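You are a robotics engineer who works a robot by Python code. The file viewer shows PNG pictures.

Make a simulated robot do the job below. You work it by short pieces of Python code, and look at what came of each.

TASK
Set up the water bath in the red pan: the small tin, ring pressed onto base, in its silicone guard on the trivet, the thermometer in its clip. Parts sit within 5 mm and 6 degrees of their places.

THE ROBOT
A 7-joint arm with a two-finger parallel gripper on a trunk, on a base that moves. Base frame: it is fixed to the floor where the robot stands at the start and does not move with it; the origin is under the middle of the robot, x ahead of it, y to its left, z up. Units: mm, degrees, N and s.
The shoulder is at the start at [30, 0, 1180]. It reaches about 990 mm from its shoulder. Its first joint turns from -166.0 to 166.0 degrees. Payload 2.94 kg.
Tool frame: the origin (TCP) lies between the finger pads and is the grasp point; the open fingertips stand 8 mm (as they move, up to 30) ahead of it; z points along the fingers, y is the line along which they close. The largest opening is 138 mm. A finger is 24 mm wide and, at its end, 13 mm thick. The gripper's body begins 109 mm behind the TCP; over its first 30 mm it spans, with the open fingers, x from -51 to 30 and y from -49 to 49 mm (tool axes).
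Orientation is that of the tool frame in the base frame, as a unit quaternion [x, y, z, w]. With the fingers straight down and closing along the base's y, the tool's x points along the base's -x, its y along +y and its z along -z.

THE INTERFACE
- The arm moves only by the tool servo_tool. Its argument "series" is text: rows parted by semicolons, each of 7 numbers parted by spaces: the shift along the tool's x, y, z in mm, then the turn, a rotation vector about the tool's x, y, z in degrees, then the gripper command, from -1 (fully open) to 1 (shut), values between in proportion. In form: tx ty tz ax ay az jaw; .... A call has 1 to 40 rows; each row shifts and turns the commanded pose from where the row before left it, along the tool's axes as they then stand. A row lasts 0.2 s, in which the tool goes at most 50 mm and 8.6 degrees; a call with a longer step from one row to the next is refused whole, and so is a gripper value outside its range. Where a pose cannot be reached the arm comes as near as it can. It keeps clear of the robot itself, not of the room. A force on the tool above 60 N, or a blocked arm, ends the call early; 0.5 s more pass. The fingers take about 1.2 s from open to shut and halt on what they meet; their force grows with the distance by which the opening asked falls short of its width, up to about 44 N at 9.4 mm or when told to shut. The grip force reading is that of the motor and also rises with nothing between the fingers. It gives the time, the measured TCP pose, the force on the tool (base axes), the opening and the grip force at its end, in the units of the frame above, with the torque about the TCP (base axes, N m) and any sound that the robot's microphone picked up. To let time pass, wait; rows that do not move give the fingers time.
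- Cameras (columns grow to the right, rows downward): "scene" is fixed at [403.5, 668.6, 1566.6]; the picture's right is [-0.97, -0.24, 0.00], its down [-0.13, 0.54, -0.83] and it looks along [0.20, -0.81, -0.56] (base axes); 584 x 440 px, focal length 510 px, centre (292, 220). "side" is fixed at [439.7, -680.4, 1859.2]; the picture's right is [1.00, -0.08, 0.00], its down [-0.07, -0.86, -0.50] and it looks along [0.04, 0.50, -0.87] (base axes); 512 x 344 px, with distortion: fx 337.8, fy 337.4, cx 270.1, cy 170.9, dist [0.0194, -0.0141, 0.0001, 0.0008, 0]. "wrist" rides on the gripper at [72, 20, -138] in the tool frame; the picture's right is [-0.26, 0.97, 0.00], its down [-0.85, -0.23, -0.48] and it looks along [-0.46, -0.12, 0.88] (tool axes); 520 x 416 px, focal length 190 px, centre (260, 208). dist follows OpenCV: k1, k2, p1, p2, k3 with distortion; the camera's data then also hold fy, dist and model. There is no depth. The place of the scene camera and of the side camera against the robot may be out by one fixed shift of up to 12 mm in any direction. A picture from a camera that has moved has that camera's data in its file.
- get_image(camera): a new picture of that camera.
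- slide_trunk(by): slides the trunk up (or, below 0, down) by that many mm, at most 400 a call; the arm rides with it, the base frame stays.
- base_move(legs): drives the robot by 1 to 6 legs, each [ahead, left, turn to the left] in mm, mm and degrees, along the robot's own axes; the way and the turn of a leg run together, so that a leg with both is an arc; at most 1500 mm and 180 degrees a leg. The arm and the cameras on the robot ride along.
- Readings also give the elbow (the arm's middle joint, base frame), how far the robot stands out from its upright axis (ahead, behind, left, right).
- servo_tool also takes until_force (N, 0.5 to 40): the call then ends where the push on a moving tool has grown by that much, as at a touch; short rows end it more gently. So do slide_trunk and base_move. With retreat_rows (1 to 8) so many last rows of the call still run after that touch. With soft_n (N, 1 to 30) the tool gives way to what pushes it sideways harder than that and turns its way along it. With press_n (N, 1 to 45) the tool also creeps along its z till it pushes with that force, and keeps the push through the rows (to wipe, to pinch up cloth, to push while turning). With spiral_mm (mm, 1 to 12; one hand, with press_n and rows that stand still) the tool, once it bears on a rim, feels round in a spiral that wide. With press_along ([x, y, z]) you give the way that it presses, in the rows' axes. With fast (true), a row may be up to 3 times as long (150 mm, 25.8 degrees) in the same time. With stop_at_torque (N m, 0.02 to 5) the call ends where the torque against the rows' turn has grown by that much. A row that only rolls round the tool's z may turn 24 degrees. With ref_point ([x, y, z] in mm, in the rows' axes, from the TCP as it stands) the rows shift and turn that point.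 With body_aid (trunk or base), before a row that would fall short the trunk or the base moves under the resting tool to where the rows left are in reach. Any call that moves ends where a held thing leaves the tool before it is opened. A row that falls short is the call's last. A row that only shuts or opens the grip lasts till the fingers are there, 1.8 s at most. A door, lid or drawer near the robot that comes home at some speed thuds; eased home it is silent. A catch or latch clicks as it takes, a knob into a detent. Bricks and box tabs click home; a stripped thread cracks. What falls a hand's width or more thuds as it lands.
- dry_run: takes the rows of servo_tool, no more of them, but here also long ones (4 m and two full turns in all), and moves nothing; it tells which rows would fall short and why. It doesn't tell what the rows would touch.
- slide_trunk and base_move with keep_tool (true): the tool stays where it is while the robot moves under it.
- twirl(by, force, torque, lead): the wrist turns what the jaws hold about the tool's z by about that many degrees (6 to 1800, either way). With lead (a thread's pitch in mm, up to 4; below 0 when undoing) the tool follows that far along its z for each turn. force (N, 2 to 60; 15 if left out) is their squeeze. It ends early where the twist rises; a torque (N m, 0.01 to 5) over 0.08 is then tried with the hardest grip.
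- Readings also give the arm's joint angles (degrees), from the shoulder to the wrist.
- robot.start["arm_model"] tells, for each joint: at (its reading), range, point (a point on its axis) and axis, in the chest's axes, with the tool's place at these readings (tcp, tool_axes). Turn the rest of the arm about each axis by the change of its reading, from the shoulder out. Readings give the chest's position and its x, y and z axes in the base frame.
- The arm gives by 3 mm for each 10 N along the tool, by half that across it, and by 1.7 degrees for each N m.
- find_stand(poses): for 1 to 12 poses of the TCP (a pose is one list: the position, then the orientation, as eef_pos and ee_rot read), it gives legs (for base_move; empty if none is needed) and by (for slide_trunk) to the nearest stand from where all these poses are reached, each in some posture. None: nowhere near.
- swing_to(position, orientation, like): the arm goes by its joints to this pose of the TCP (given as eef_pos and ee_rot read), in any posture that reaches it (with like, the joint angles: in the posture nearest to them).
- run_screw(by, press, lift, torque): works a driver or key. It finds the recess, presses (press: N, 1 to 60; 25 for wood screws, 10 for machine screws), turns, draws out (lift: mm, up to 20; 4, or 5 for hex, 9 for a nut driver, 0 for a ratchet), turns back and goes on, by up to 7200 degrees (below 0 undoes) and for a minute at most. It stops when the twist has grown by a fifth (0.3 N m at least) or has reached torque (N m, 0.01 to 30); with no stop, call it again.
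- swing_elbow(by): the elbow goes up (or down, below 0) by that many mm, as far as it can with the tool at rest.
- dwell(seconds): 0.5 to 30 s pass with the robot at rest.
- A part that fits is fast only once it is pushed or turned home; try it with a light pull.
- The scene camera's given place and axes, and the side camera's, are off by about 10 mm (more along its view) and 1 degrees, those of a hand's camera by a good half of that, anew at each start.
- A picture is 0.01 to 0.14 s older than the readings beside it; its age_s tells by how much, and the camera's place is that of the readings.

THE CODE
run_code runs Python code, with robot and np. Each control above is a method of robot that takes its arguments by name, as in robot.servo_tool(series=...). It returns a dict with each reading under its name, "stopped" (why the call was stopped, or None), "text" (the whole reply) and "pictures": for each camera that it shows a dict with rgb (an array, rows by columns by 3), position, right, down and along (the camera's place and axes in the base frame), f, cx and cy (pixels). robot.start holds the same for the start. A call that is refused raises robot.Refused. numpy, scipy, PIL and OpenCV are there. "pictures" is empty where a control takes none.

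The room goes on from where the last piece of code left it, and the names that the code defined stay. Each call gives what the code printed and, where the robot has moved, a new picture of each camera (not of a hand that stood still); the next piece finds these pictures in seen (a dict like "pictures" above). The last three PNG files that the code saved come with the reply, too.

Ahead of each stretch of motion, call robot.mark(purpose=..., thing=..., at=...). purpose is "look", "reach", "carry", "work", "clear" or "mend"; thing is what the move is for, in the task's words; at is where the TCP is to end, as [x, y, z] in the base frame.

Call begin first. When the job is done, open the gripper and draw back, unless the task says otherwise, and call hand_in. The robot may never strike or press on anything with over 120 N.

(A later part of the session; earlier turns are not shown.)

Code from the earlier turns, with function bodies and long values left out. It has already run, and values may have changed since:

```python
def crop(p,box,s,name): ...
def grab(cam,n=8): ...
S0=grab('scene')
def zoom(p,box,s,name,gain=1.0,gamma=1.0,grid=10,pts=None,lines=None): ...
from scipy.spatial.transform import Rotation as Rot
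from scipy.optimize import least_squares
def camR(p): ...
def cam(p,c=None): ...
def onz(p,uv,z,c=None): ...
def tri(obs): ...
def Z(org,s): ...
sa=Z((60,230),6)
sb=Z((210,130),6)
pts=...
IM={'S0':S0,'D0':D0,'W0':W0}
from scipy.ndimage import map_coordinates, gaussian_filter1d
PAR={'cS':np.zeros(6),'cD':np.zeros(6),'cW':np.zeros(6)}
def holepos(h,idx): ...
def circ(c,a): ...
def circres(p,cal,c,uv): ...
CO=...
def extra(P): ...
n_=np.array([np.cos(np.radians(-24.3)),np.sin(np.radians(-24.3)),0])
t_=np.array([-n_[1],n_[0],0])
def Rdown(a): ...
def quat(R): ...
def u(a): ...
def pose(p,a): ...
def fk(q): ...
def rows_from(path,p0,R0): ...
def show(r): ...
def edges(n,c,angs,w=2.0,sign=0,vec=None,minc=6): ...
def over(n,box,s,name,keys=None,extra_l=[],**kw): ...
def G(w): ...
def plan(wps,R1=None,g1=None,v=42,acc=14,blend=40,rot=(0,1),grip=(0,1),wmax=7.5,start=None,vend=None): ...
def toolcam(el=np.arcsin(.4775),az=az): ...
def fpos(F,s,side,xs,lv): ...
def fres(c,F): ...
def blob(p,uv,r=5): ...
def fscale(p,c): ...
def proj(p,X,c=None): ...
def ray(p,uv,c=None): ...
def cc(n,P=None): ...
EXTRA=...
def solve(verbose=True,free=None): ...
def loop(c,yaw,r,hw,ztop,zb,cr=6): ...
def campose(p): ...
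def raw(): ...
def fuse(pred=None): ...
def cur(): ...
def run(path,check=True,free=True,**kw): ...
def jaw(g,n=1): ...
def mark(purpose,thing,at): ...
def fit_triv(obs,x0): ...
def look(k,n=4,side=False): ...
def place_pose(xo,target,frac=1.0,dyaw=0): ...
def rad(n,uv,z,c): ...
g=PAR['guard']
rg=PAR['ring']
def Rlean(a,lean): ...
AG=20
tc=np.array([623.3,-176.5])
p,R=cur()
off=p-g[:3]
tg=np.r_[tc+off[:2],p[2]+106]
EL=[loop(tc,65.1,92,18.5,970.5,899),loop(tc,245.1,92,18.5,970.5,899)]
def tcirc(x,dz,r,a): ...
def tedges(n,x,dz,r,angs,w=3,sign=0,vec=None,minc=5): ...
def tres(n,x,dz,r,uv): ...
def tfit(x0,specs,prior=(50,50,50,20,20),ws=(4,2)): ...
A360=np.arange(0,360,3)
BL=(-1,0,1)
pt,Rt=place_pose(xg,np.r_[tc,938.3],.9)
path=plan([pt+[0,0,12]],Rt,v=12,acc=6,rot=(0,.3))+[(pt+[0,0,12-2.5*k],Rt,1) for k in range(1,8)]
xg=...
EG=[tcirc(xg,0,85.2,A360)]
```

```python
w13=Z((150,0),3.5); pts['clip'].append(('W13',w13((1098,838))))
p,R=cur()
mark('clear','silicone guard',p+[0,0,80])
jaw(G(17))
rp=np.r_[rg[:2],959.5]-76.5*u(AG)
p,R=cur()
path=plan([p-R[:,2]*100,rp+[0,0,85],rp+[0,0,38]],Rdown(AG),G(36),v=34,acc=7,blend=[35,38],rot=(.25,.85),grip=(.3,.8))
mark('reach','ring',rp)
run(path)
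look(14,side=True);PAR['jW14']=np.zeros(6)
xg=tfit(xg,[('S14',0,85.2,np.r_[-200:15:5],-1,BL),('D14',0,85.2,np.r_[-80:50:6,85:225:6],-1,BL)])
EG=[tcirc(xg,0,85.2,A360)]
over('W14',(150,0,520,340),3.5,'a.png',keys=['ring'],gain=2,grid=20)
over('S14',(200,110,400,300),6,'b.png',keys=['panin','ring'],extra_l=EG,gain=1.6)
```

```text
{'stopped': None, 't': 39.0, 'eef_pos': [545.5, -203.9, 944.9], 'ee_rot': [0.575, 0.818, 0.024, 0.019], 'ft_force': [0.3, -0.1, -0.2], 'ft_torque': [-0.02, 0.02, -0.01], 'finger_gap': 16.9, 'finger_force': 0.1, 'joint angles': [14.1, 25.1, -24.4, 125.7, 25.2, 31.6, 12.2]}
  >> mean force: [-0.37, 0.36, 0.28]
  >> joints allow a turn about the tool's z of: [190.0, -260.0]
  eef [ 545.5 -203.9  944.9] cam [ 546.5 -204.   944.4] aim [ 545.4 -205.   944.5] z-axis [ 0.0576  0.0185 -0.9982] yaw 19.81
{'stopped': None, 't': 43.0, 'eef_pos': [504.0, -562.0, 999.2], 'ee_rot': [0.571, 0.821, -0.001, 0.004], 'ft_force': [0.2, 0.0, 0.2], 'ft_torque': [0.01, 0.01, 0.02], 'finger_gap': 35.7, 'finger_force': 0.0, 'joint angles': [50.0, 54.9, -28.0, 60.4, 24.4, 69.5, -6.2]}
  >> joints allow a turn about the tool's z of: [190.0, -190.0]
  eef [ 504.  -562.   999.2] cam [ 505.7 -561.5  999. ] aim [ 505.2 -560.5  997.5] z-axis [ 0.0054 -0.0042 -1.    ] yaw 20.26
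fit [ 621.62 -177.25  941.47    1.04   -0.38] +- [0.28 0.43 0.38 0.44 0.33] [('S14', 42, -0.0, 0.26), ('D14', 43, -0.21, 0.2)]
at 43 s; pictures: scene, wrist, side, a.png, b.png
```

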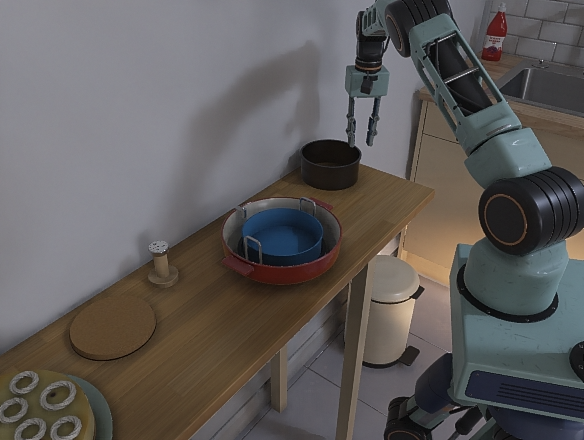

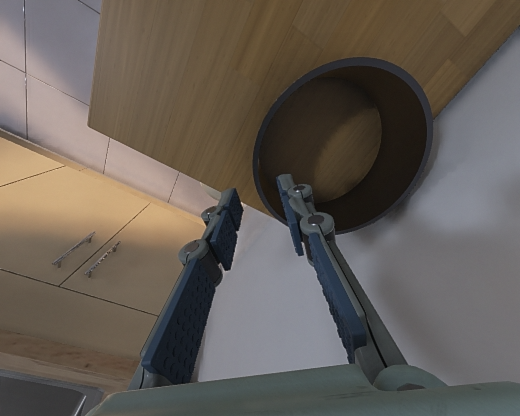

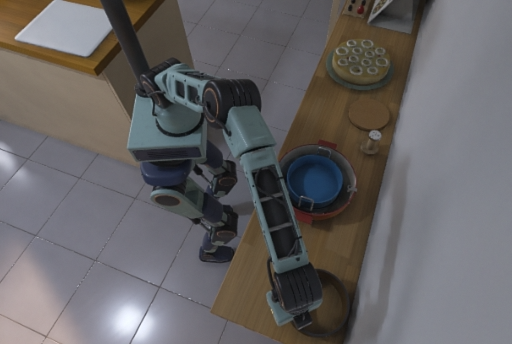

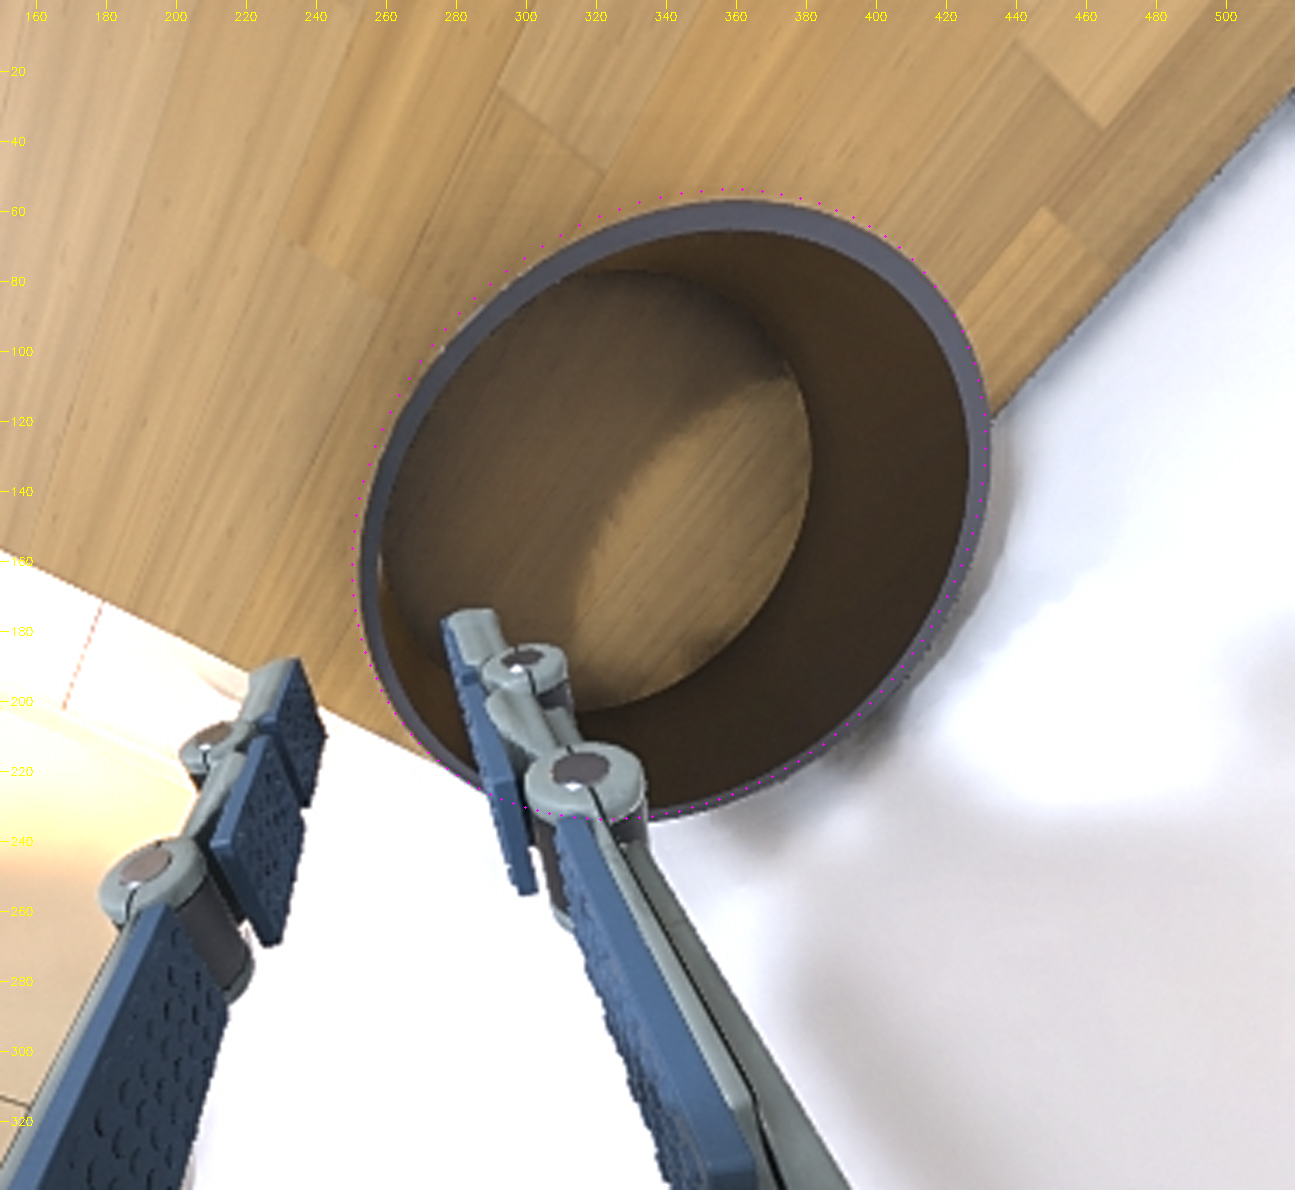

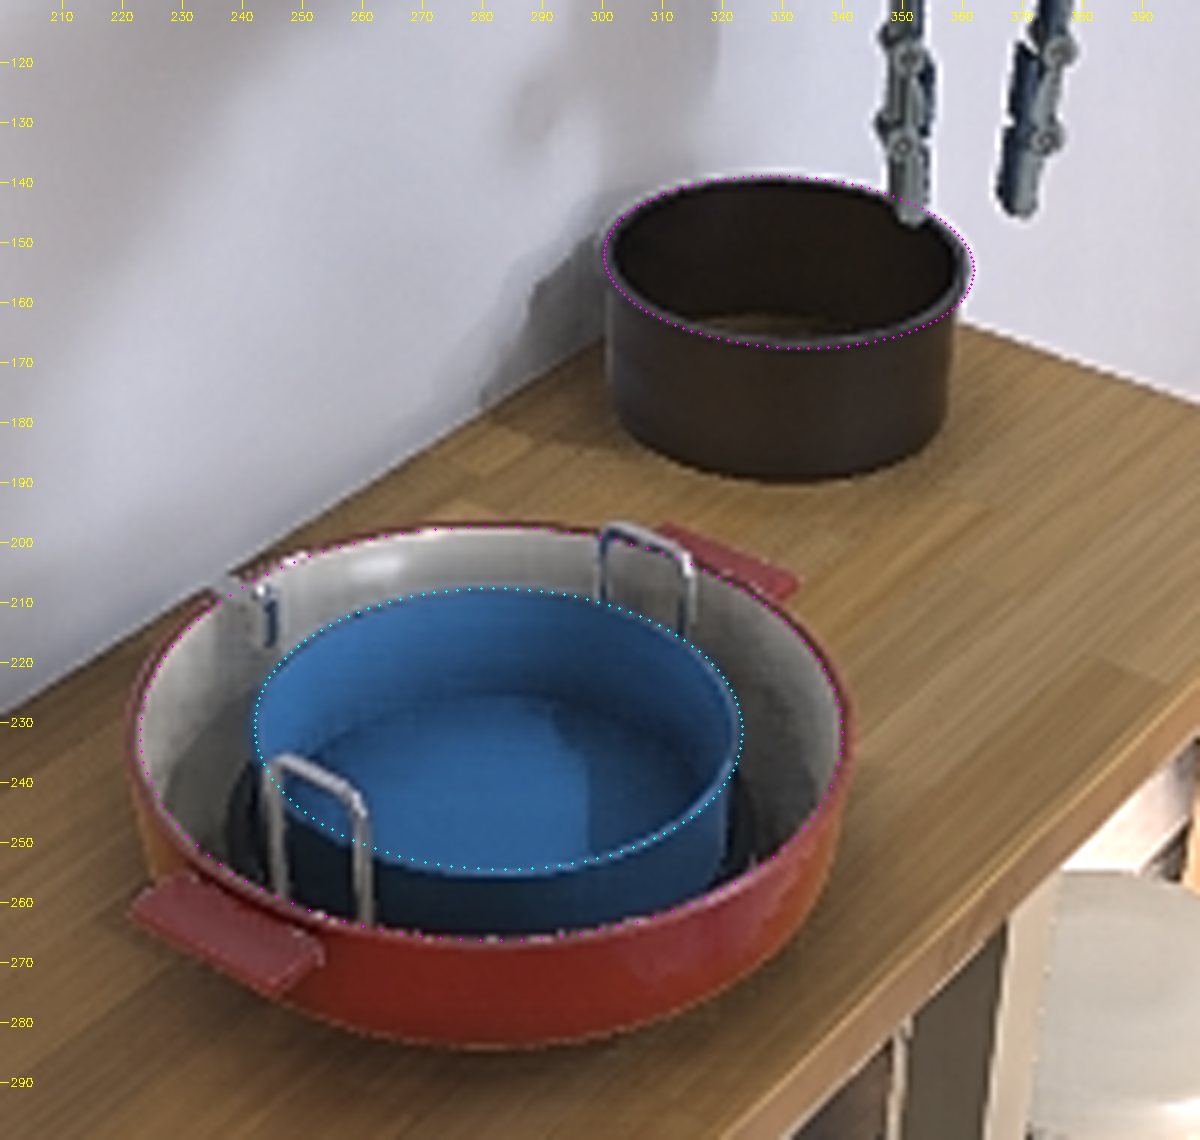

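```python
import time;t0=time.time()
PAR['ringi']=np.r_[578.5,-535.5,949.5,75];PAR['ringib']=np.r_[578.5,-535.5,880.5,75]
CO['ring'].append(('W14',edges('W14',PAR['ring'],np.r_[-75:225:5],4,1)))
solve(['jW14'],free=['jW14'])
CO['ringi']=[('W14',edges('W14',PAR['ringi'],np.r_[-75:225:5],3,1,(0,0,1))),('W7',edges('W7',PAR['ringi'],np.r_[130:360:5],1.5,1,(0,0,1))),('W9',edges('W9',PAR['ringi'],np.r_[110:220:5,310:380:5],2,1,(0,0,1))),('W10',edges('W10',PAR['ringi'],np.r_[-20:80:5],2,1,(0,0,1)))]
CO['ringib']=[('W14',edges('W14',PAR['ringib'],np.r_[-70:40:4],3,-1)),('W7',edges('W7',PAR['ringib'],np.r_[215:320:5],2,-1)),('W9',edges('W9',PAR['ringib'],np.r_[245:305:5],2,-1)),('W10',edges('W10',PAR['ringib'],np.r_[-70:-20:5],2,-1))]
CO['ringb'].append(('S14',edges('S14',PAR['ringb'],np.r_[30:170:6],2,1)))
CO['ringb'].append(('W12',edges('W12',PAR['ringb'],np.r_[55:130:6],2,1)))
EXTRA.append(lambda P:np.r_[(P['ringi'][:2]-P['ring'][:2])*10,(P['ringib'][:3]-P['ringb'][:3])*10,(P['ringi'][3]-P['ringib'][3])*1])
solve(['cW','f','panin','guard','guardb','ring','ringi','ringib','ringb','jW14','clip','crust','baseb']);print(time.time()-t0)
over('W14',(230,40,450,250),5,'a.png',keys=['ring','ringi','ringib'],gain=2,grid=20)
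```

```text
rms 0.7132520715225737 cost 291.88452094622915
jW14 [-1.81 -0.72 -1.68 -0.02  0.05  0.03] +- [0.3 0.4 0.3 0.1 0.1 0.1]
rms 0.7320069341182183 cost 364.80148405737873
cW [ 1.52 -1.59 13.45  0.13 -0.33  0.22] +- [0.1 0.4 0.7 0.1 0.1 0.1]
clip [ 720.97 -222.32  950.07] +- [1.3 0.7 1.3]
panin [ 624.4 -177.5  943.4  122.5] +- [0.4 0.4 0.9 0.2]
guard [ 474.  -388.4  927.6   85.2] +- [0.4 0.5 0.9 0.2]
ring [ 577.7 -535.5  947.8   81.3] +- [0.6 0.7 0.9 0.2]
crust [869.36 105.64 887.46  73.7 ] +- [1.1 0.8 1.2 0.3]
ringb [ 577.8 -535.5  877.9   76.2] +- [0.6 0.7 1.  0.5]
guardb [ 473.9 -388.4  878.1   79.7] +- [0.5 0.5 1.1 0.8]
baseb [869.4 105.7 878.2  75.9] +- [1.1 0.8 1.1 0.8]
f [0.34 0.03 0.38] +- [0.6 0.7 0.2]
jW14 [-1.24  0.13 -0.87 -0.    0.03  0.02] +- [0.6 0.6 0.6 0.1 0.1 0.1]
ringi [ 577.8 -535.5  949.8   76. ] +- [0.6 0.7 0.9 0.2]
ringib [ 577.8 -535.5  877.9   76.9] +- [0.6 0.7 1.  0.4]
27.529442310333252
at 43 s; pictures: a.png
```

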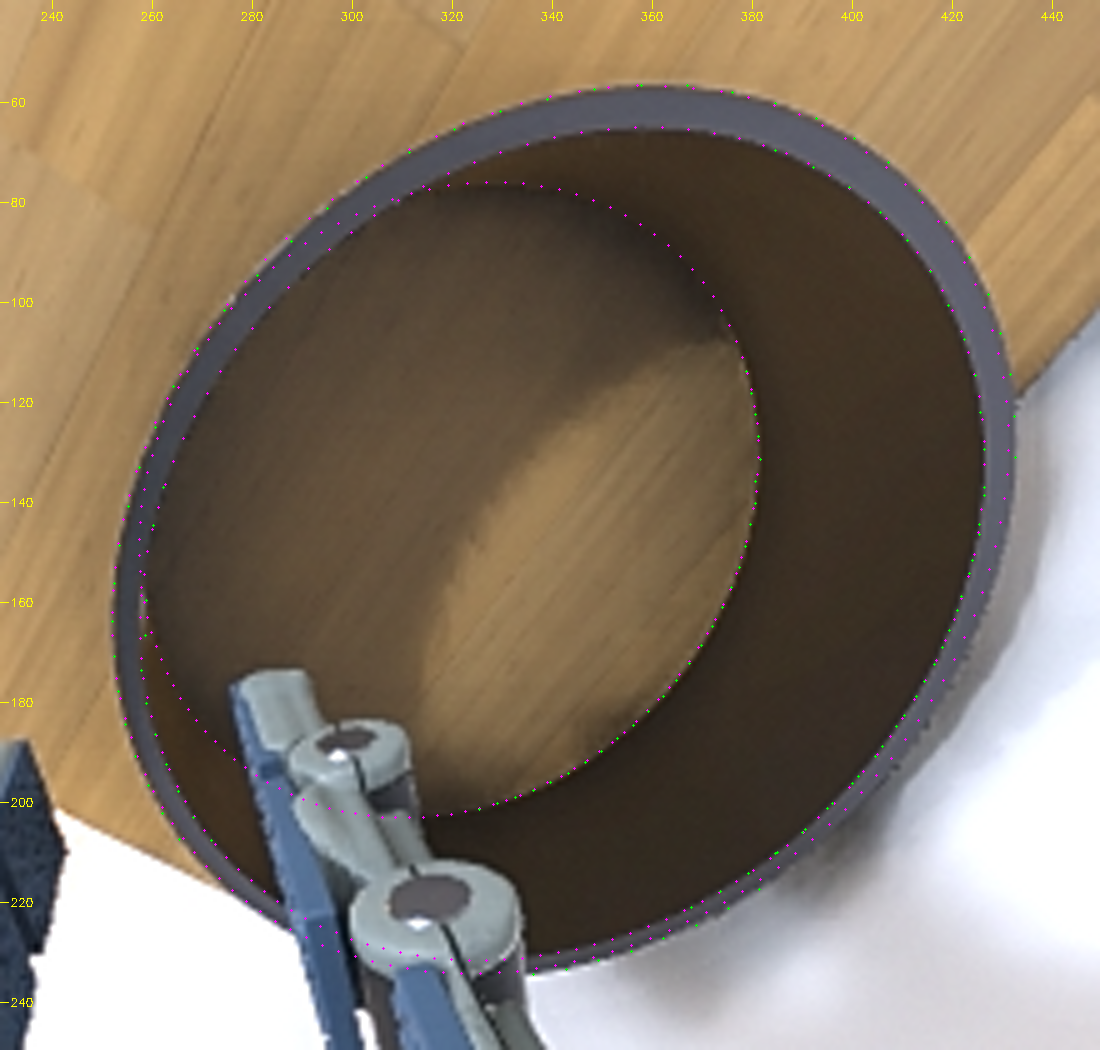

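```python
ri=PAR['ringi'].copy()
rp=np.r_[ri[:2]+[.7,0],959.5]-77.2*u(AG)
mark('reach','ring',rp)
r=run(plan([rp],Rdown(AG),G(24),v=8,acc=5,grip=(.5,1)),until_force=3)
if not r['stopped']: jaw(1)
look(15)
over('W15',(200,0,520,300),4,'a.png',keys=['ring','ringi','ringib'],gain=2,grid=20)
over('S15',(290,100,400,200),9,'b.png',keys=['ring'],gain=1.8)
```

```text
{'stopped': None, 't': 44.9, 'eef_pos': [505.4, -561.8, 959.1], 'ee_rot': [0.575, 0.818, 0.002, -0.001], 'ft_force': [0.8, 0.5, -0.2], 'ft_torque': [0.0, -0.01, 0.0], 'finger_gap': 23.4, 'finger_force': 0.0, 'joint angles': [50.4, 58.2, -27.0, 60.8, 25.1, 66.5, -6.0]}
  >> joints allow a turn about the tool's z of: [190.0, -190.0]
  eef [ 505.4 -561.8  959.1] cam [ 505.9 -561.4  959.7] aim [ 505.9 -561.9  959.5] z-axis [ 0.0009  0.0056 -1.    ] yaw 19.72
{'stopped': None, 't': 45.7, 'eef_pos': [505.3, -561.5, 959.5], 'ee_rot': [0.574, 0.819, 0.005, 0.001], 'ft_force': [-0.8, 0.1, 0.1], 'ft_torque': [0.13, -0.19, 0.03], 'finger_gap': 5.2, 'finger_force': 42.9, 'joint angles': [50.6, 58.1, -26.8, 60.8, 25.3, 66.5, -6.3]}
  >> mean force: [-0.22, 0.09, 0.55]
  >> joints allow a turn about the tool's z of: [190.0, -190.0]
  eef [ 505.3 -561.5  959.5] cam [ 506.3 -561.3  959.4] aim [ 505.7 -561.7  959.4] z-axis [ 0.0075  0.0076 -0.9999] yaw 19.82
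at 46 s; pictures: scene, wrist, side, a.png, b.png
```

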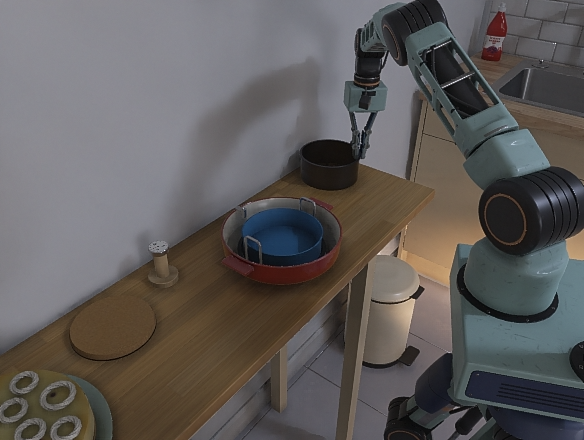

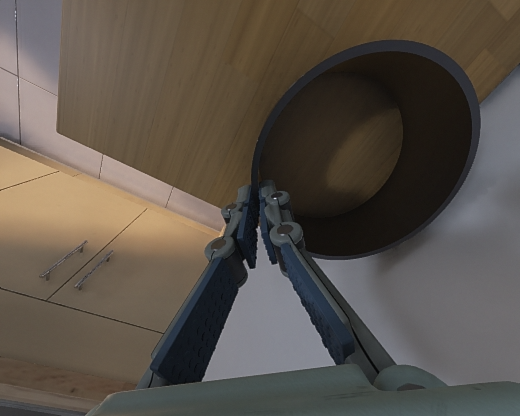

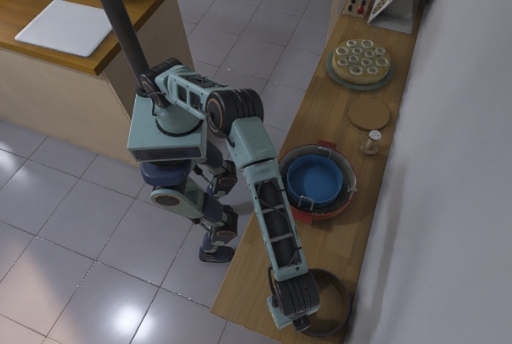

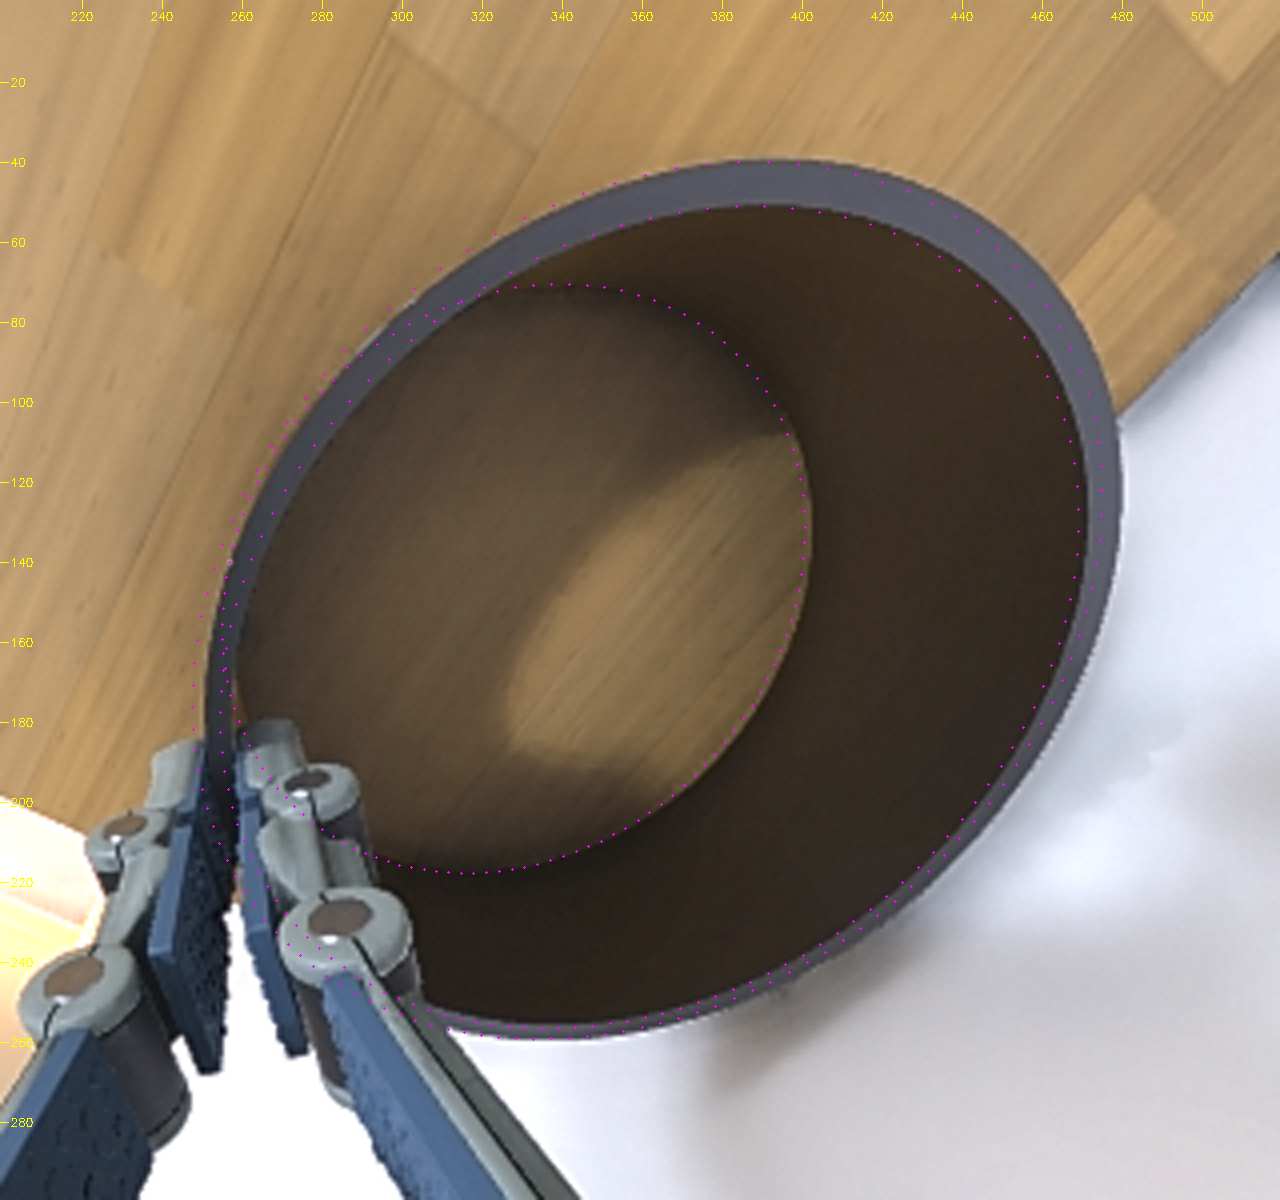

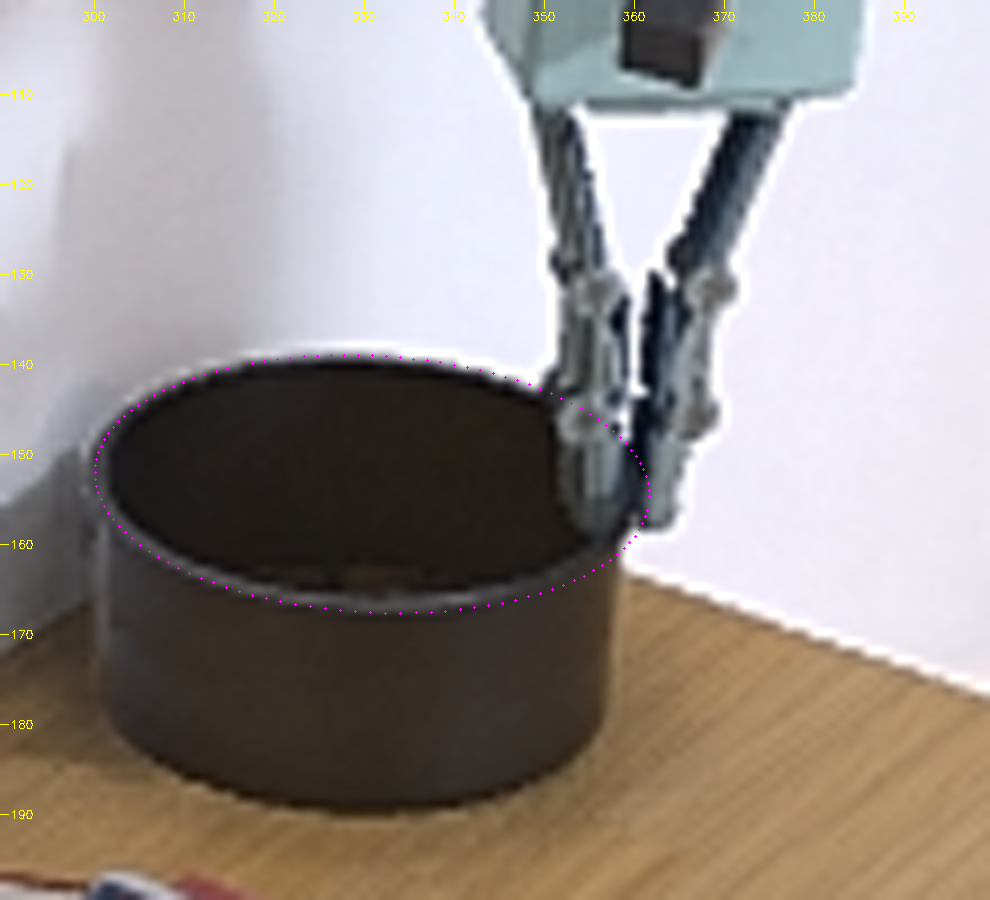

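```python
print('wall',onz(S0,np.r_[sa((0,528),(830,0)),sb((0,565),(540,228))],879,cc('S0'))@n_)
p,R=cur();off=p-ri[:3]-1.0*u(AG)
bc=PAR['crust'][:2].copy()
tg=np.r_[bc+off[:2],p[2]+30]
mark('carry','ring',np.r_[tg[:2],p[2]])
run(plan([p+[0,0,135]-35*n_+25*t_,tg+[0,0,100]-25*n_,tg],Rlean(AG,1.0),v=38,acc=6,blend=[75,40]))
look(16,8,side=True);PAR['jW16']=np.zeros(6)
over('W16',(150,0,520,340),3.5,'a.png',keys=['crust','baseb','panin'],gain=2,grid=20)
over('S16',(50,230,210,375),7,'b.png',keys=['crust','baseb'],gain=1.8)
over('D16',(325,65,410,160),11,'c.png',keys=['crust','baseb'],gain=1.8)
```

```text
wall [845.96837174 845.25888494 840.62635612 835.34829335]
{'stopped': None, 't': 51.9, 'eef_pos': [796.5, 80.8, 981.6], 'ee_rot': [0.574, 0.819, 0.004, 0.004], 'ft_force': [0.7, -0.3, -2.3], 'ft_torque': [-0.04, 0.11, 0.0], 'finger_gap': 5.5, 'finger_force': 42.9, 'joint angles': [-19.9, 44.5, -20.9, 81.0, 17.4, 56.9, 65.0]}
  >> joints allow a turn about the tool's z of: [130.0, -280.0]
  eef [796.5  80.8 981.6] cam [797.6  81.4 982.3] aim [796.4  79.3 989.5] z-axis [ 0.0117  0.003  -0.9999] yaw 19.98
at 52 s; pictures: scene, wrist, side, a.png, b.png, c.png
```

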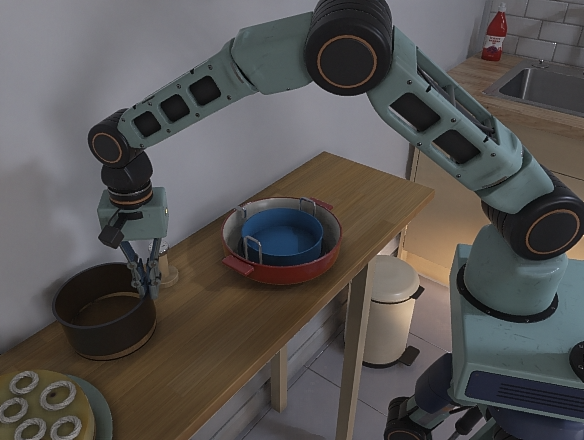

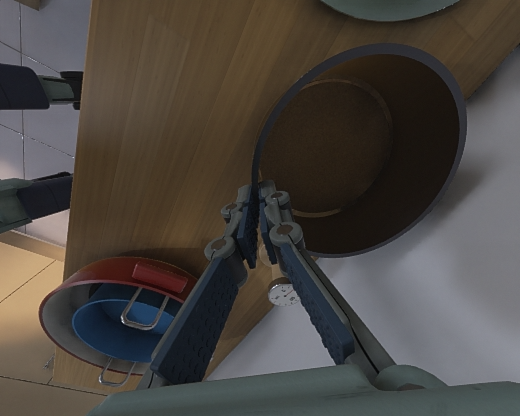

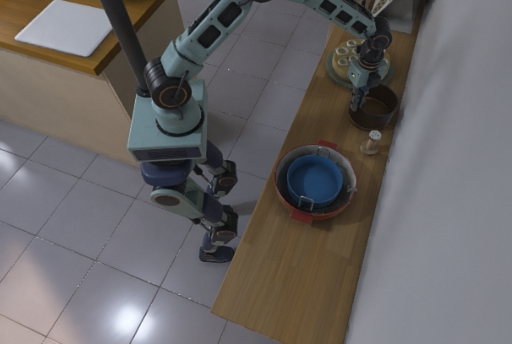

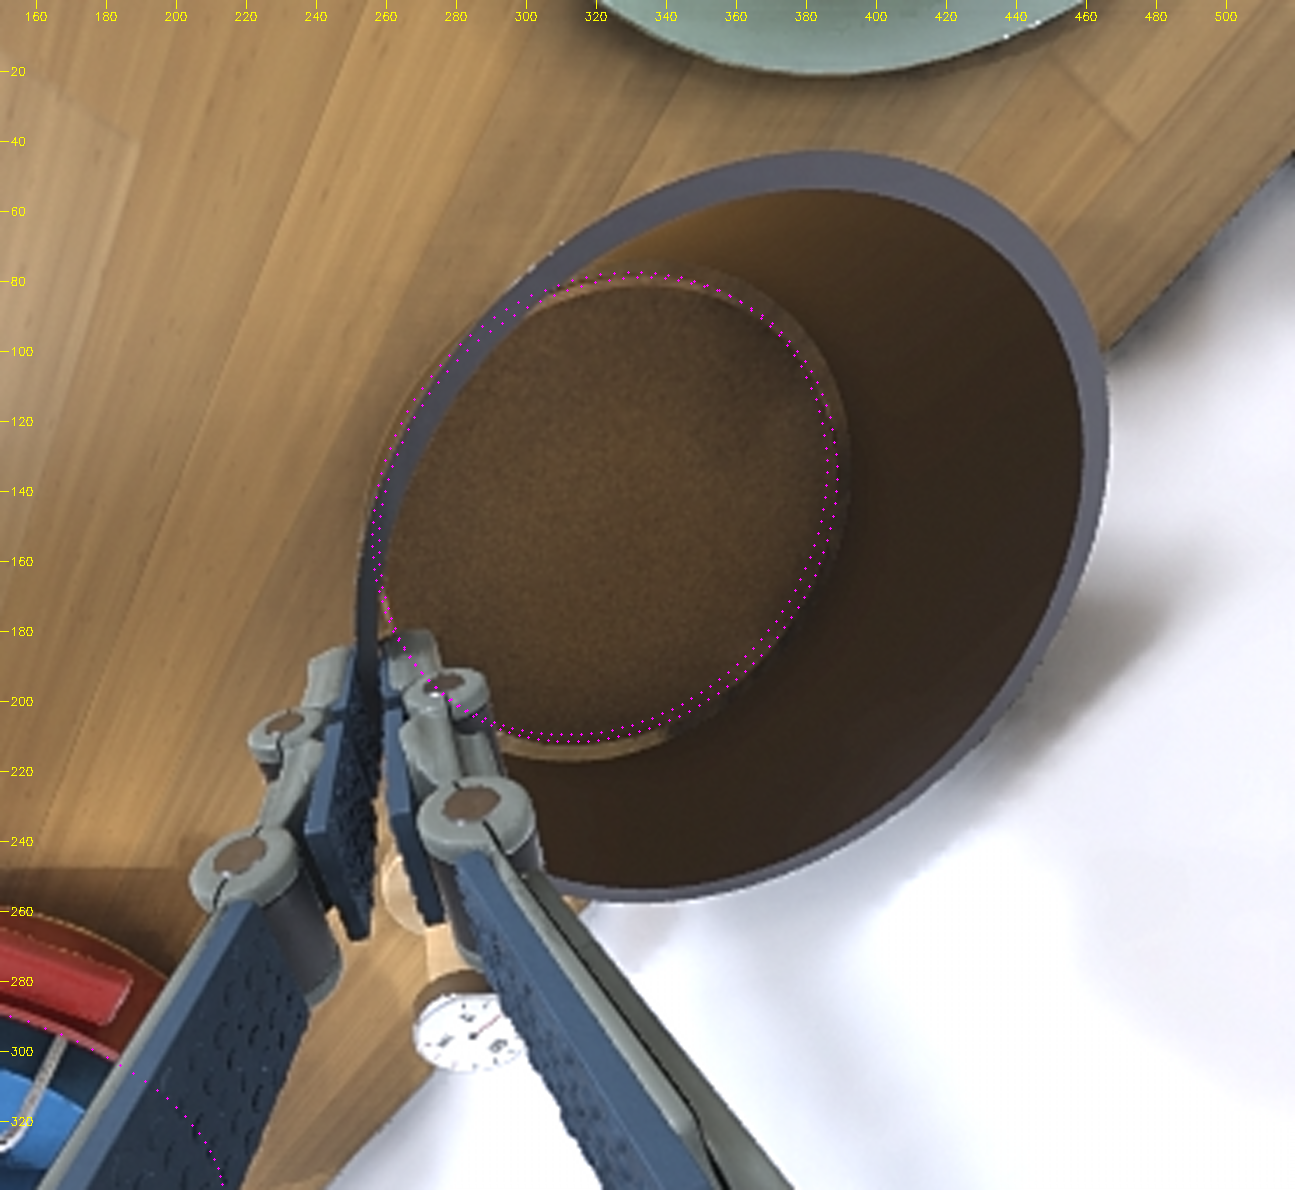

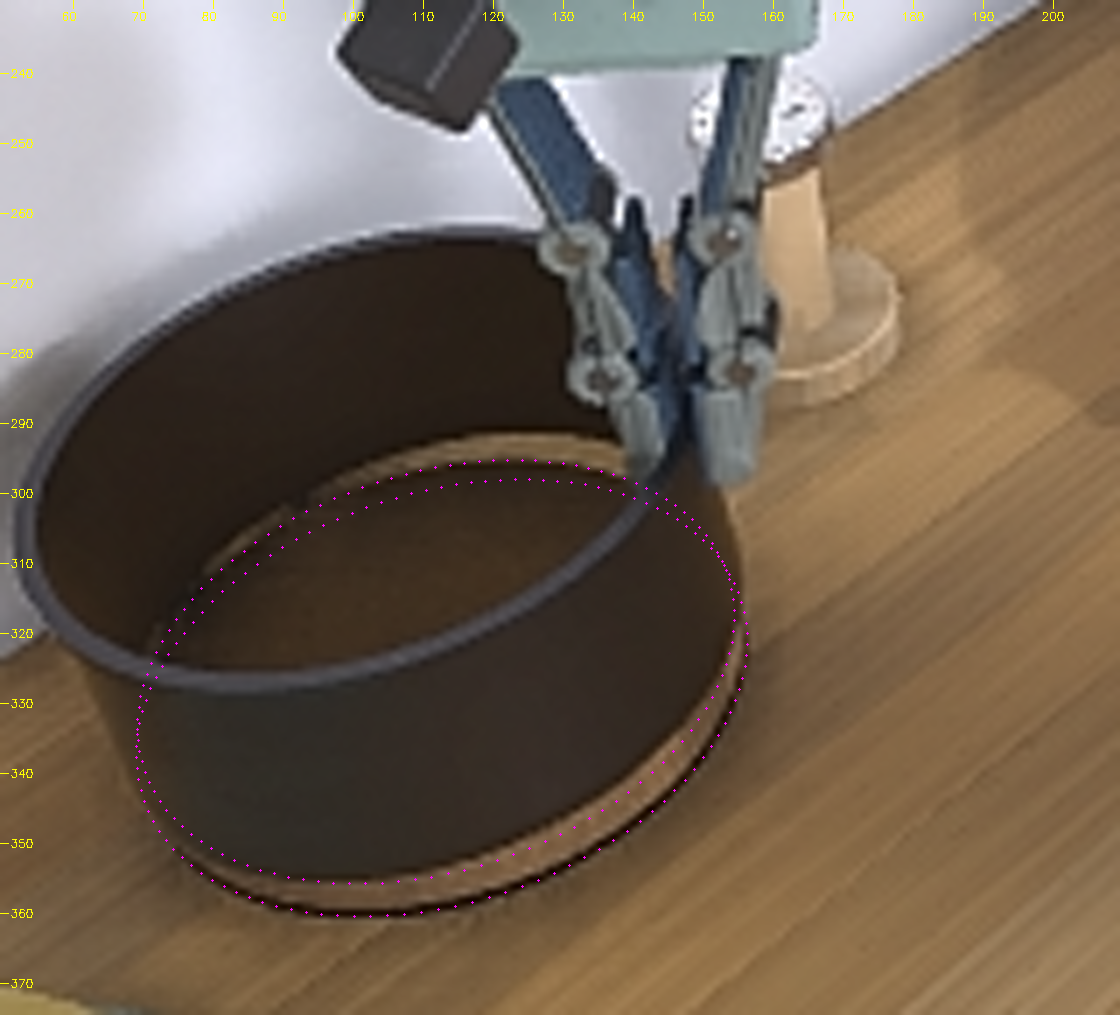

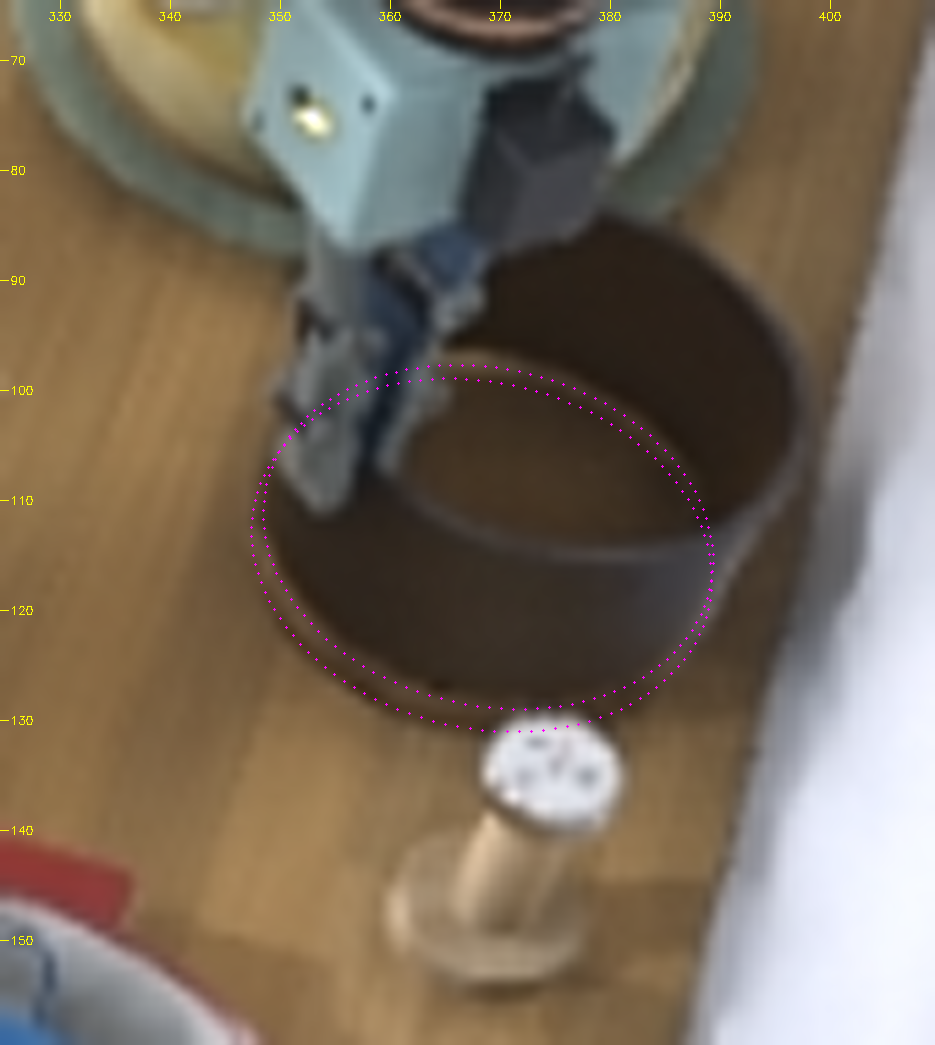

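```python
CO['panin'].append(('W16',edges('W16',PAR['panin'],np.r_[60:200:5],2.5,-1,(-.5,1,1))))
solve(['jW16'],free=['jW16'])
p,R=cur()
x0=np.r_[p[:2]+77*u(AG)[:2],p[2]-14,3.5*u(AG+90)[:2]]
def ringspec(k,bottom=True):
    W,S='W%s'%k,'S%s'%k
    return [(W,0,76,np.r_[-75:175:4],1,(0,0,1)),(S,0,76,np.r_[-110:150:5],1,(0,0,1))]
xr=tfit(x0,ringspec(16),ws=(7,4,2))
EG=[tcirc(xr,0,76,A360),tcirc(xr,-70.5,76,A360)]
print(tcirc(xr,-70.5,0,0))
over('W16',(240,30,480,270),5,'a.png',keys=[],extra_l=EG,gain=3,grid=20)
zoom(IM['W16'],(245,65,405,225),8,'b.png',gain=4.5)
over('S16',(45,250,175,370),9,'c.png',keys=[],extra_l=EG,gain=2.5)
```

```text
rms 0.7359275837359868 cost 374.9162804282348
jW16 [-1.15  1.72 -0.23  0.03  0.06  0.04] +- [0.9 0.6 0.8 0.1 0.1 0.1]
fit [873.06 107.83 967.19  -3.67   3.17] +- [0.21 0.09 0.22 0.18 0.18] [('W16', 52, -0.09, 1.17), ('S16', 51, 0.06, 0.39)]
[[869.17031394 103.3243551  896.93709019]]
at 52 s; pictures: a.png, b.png, c.png
```

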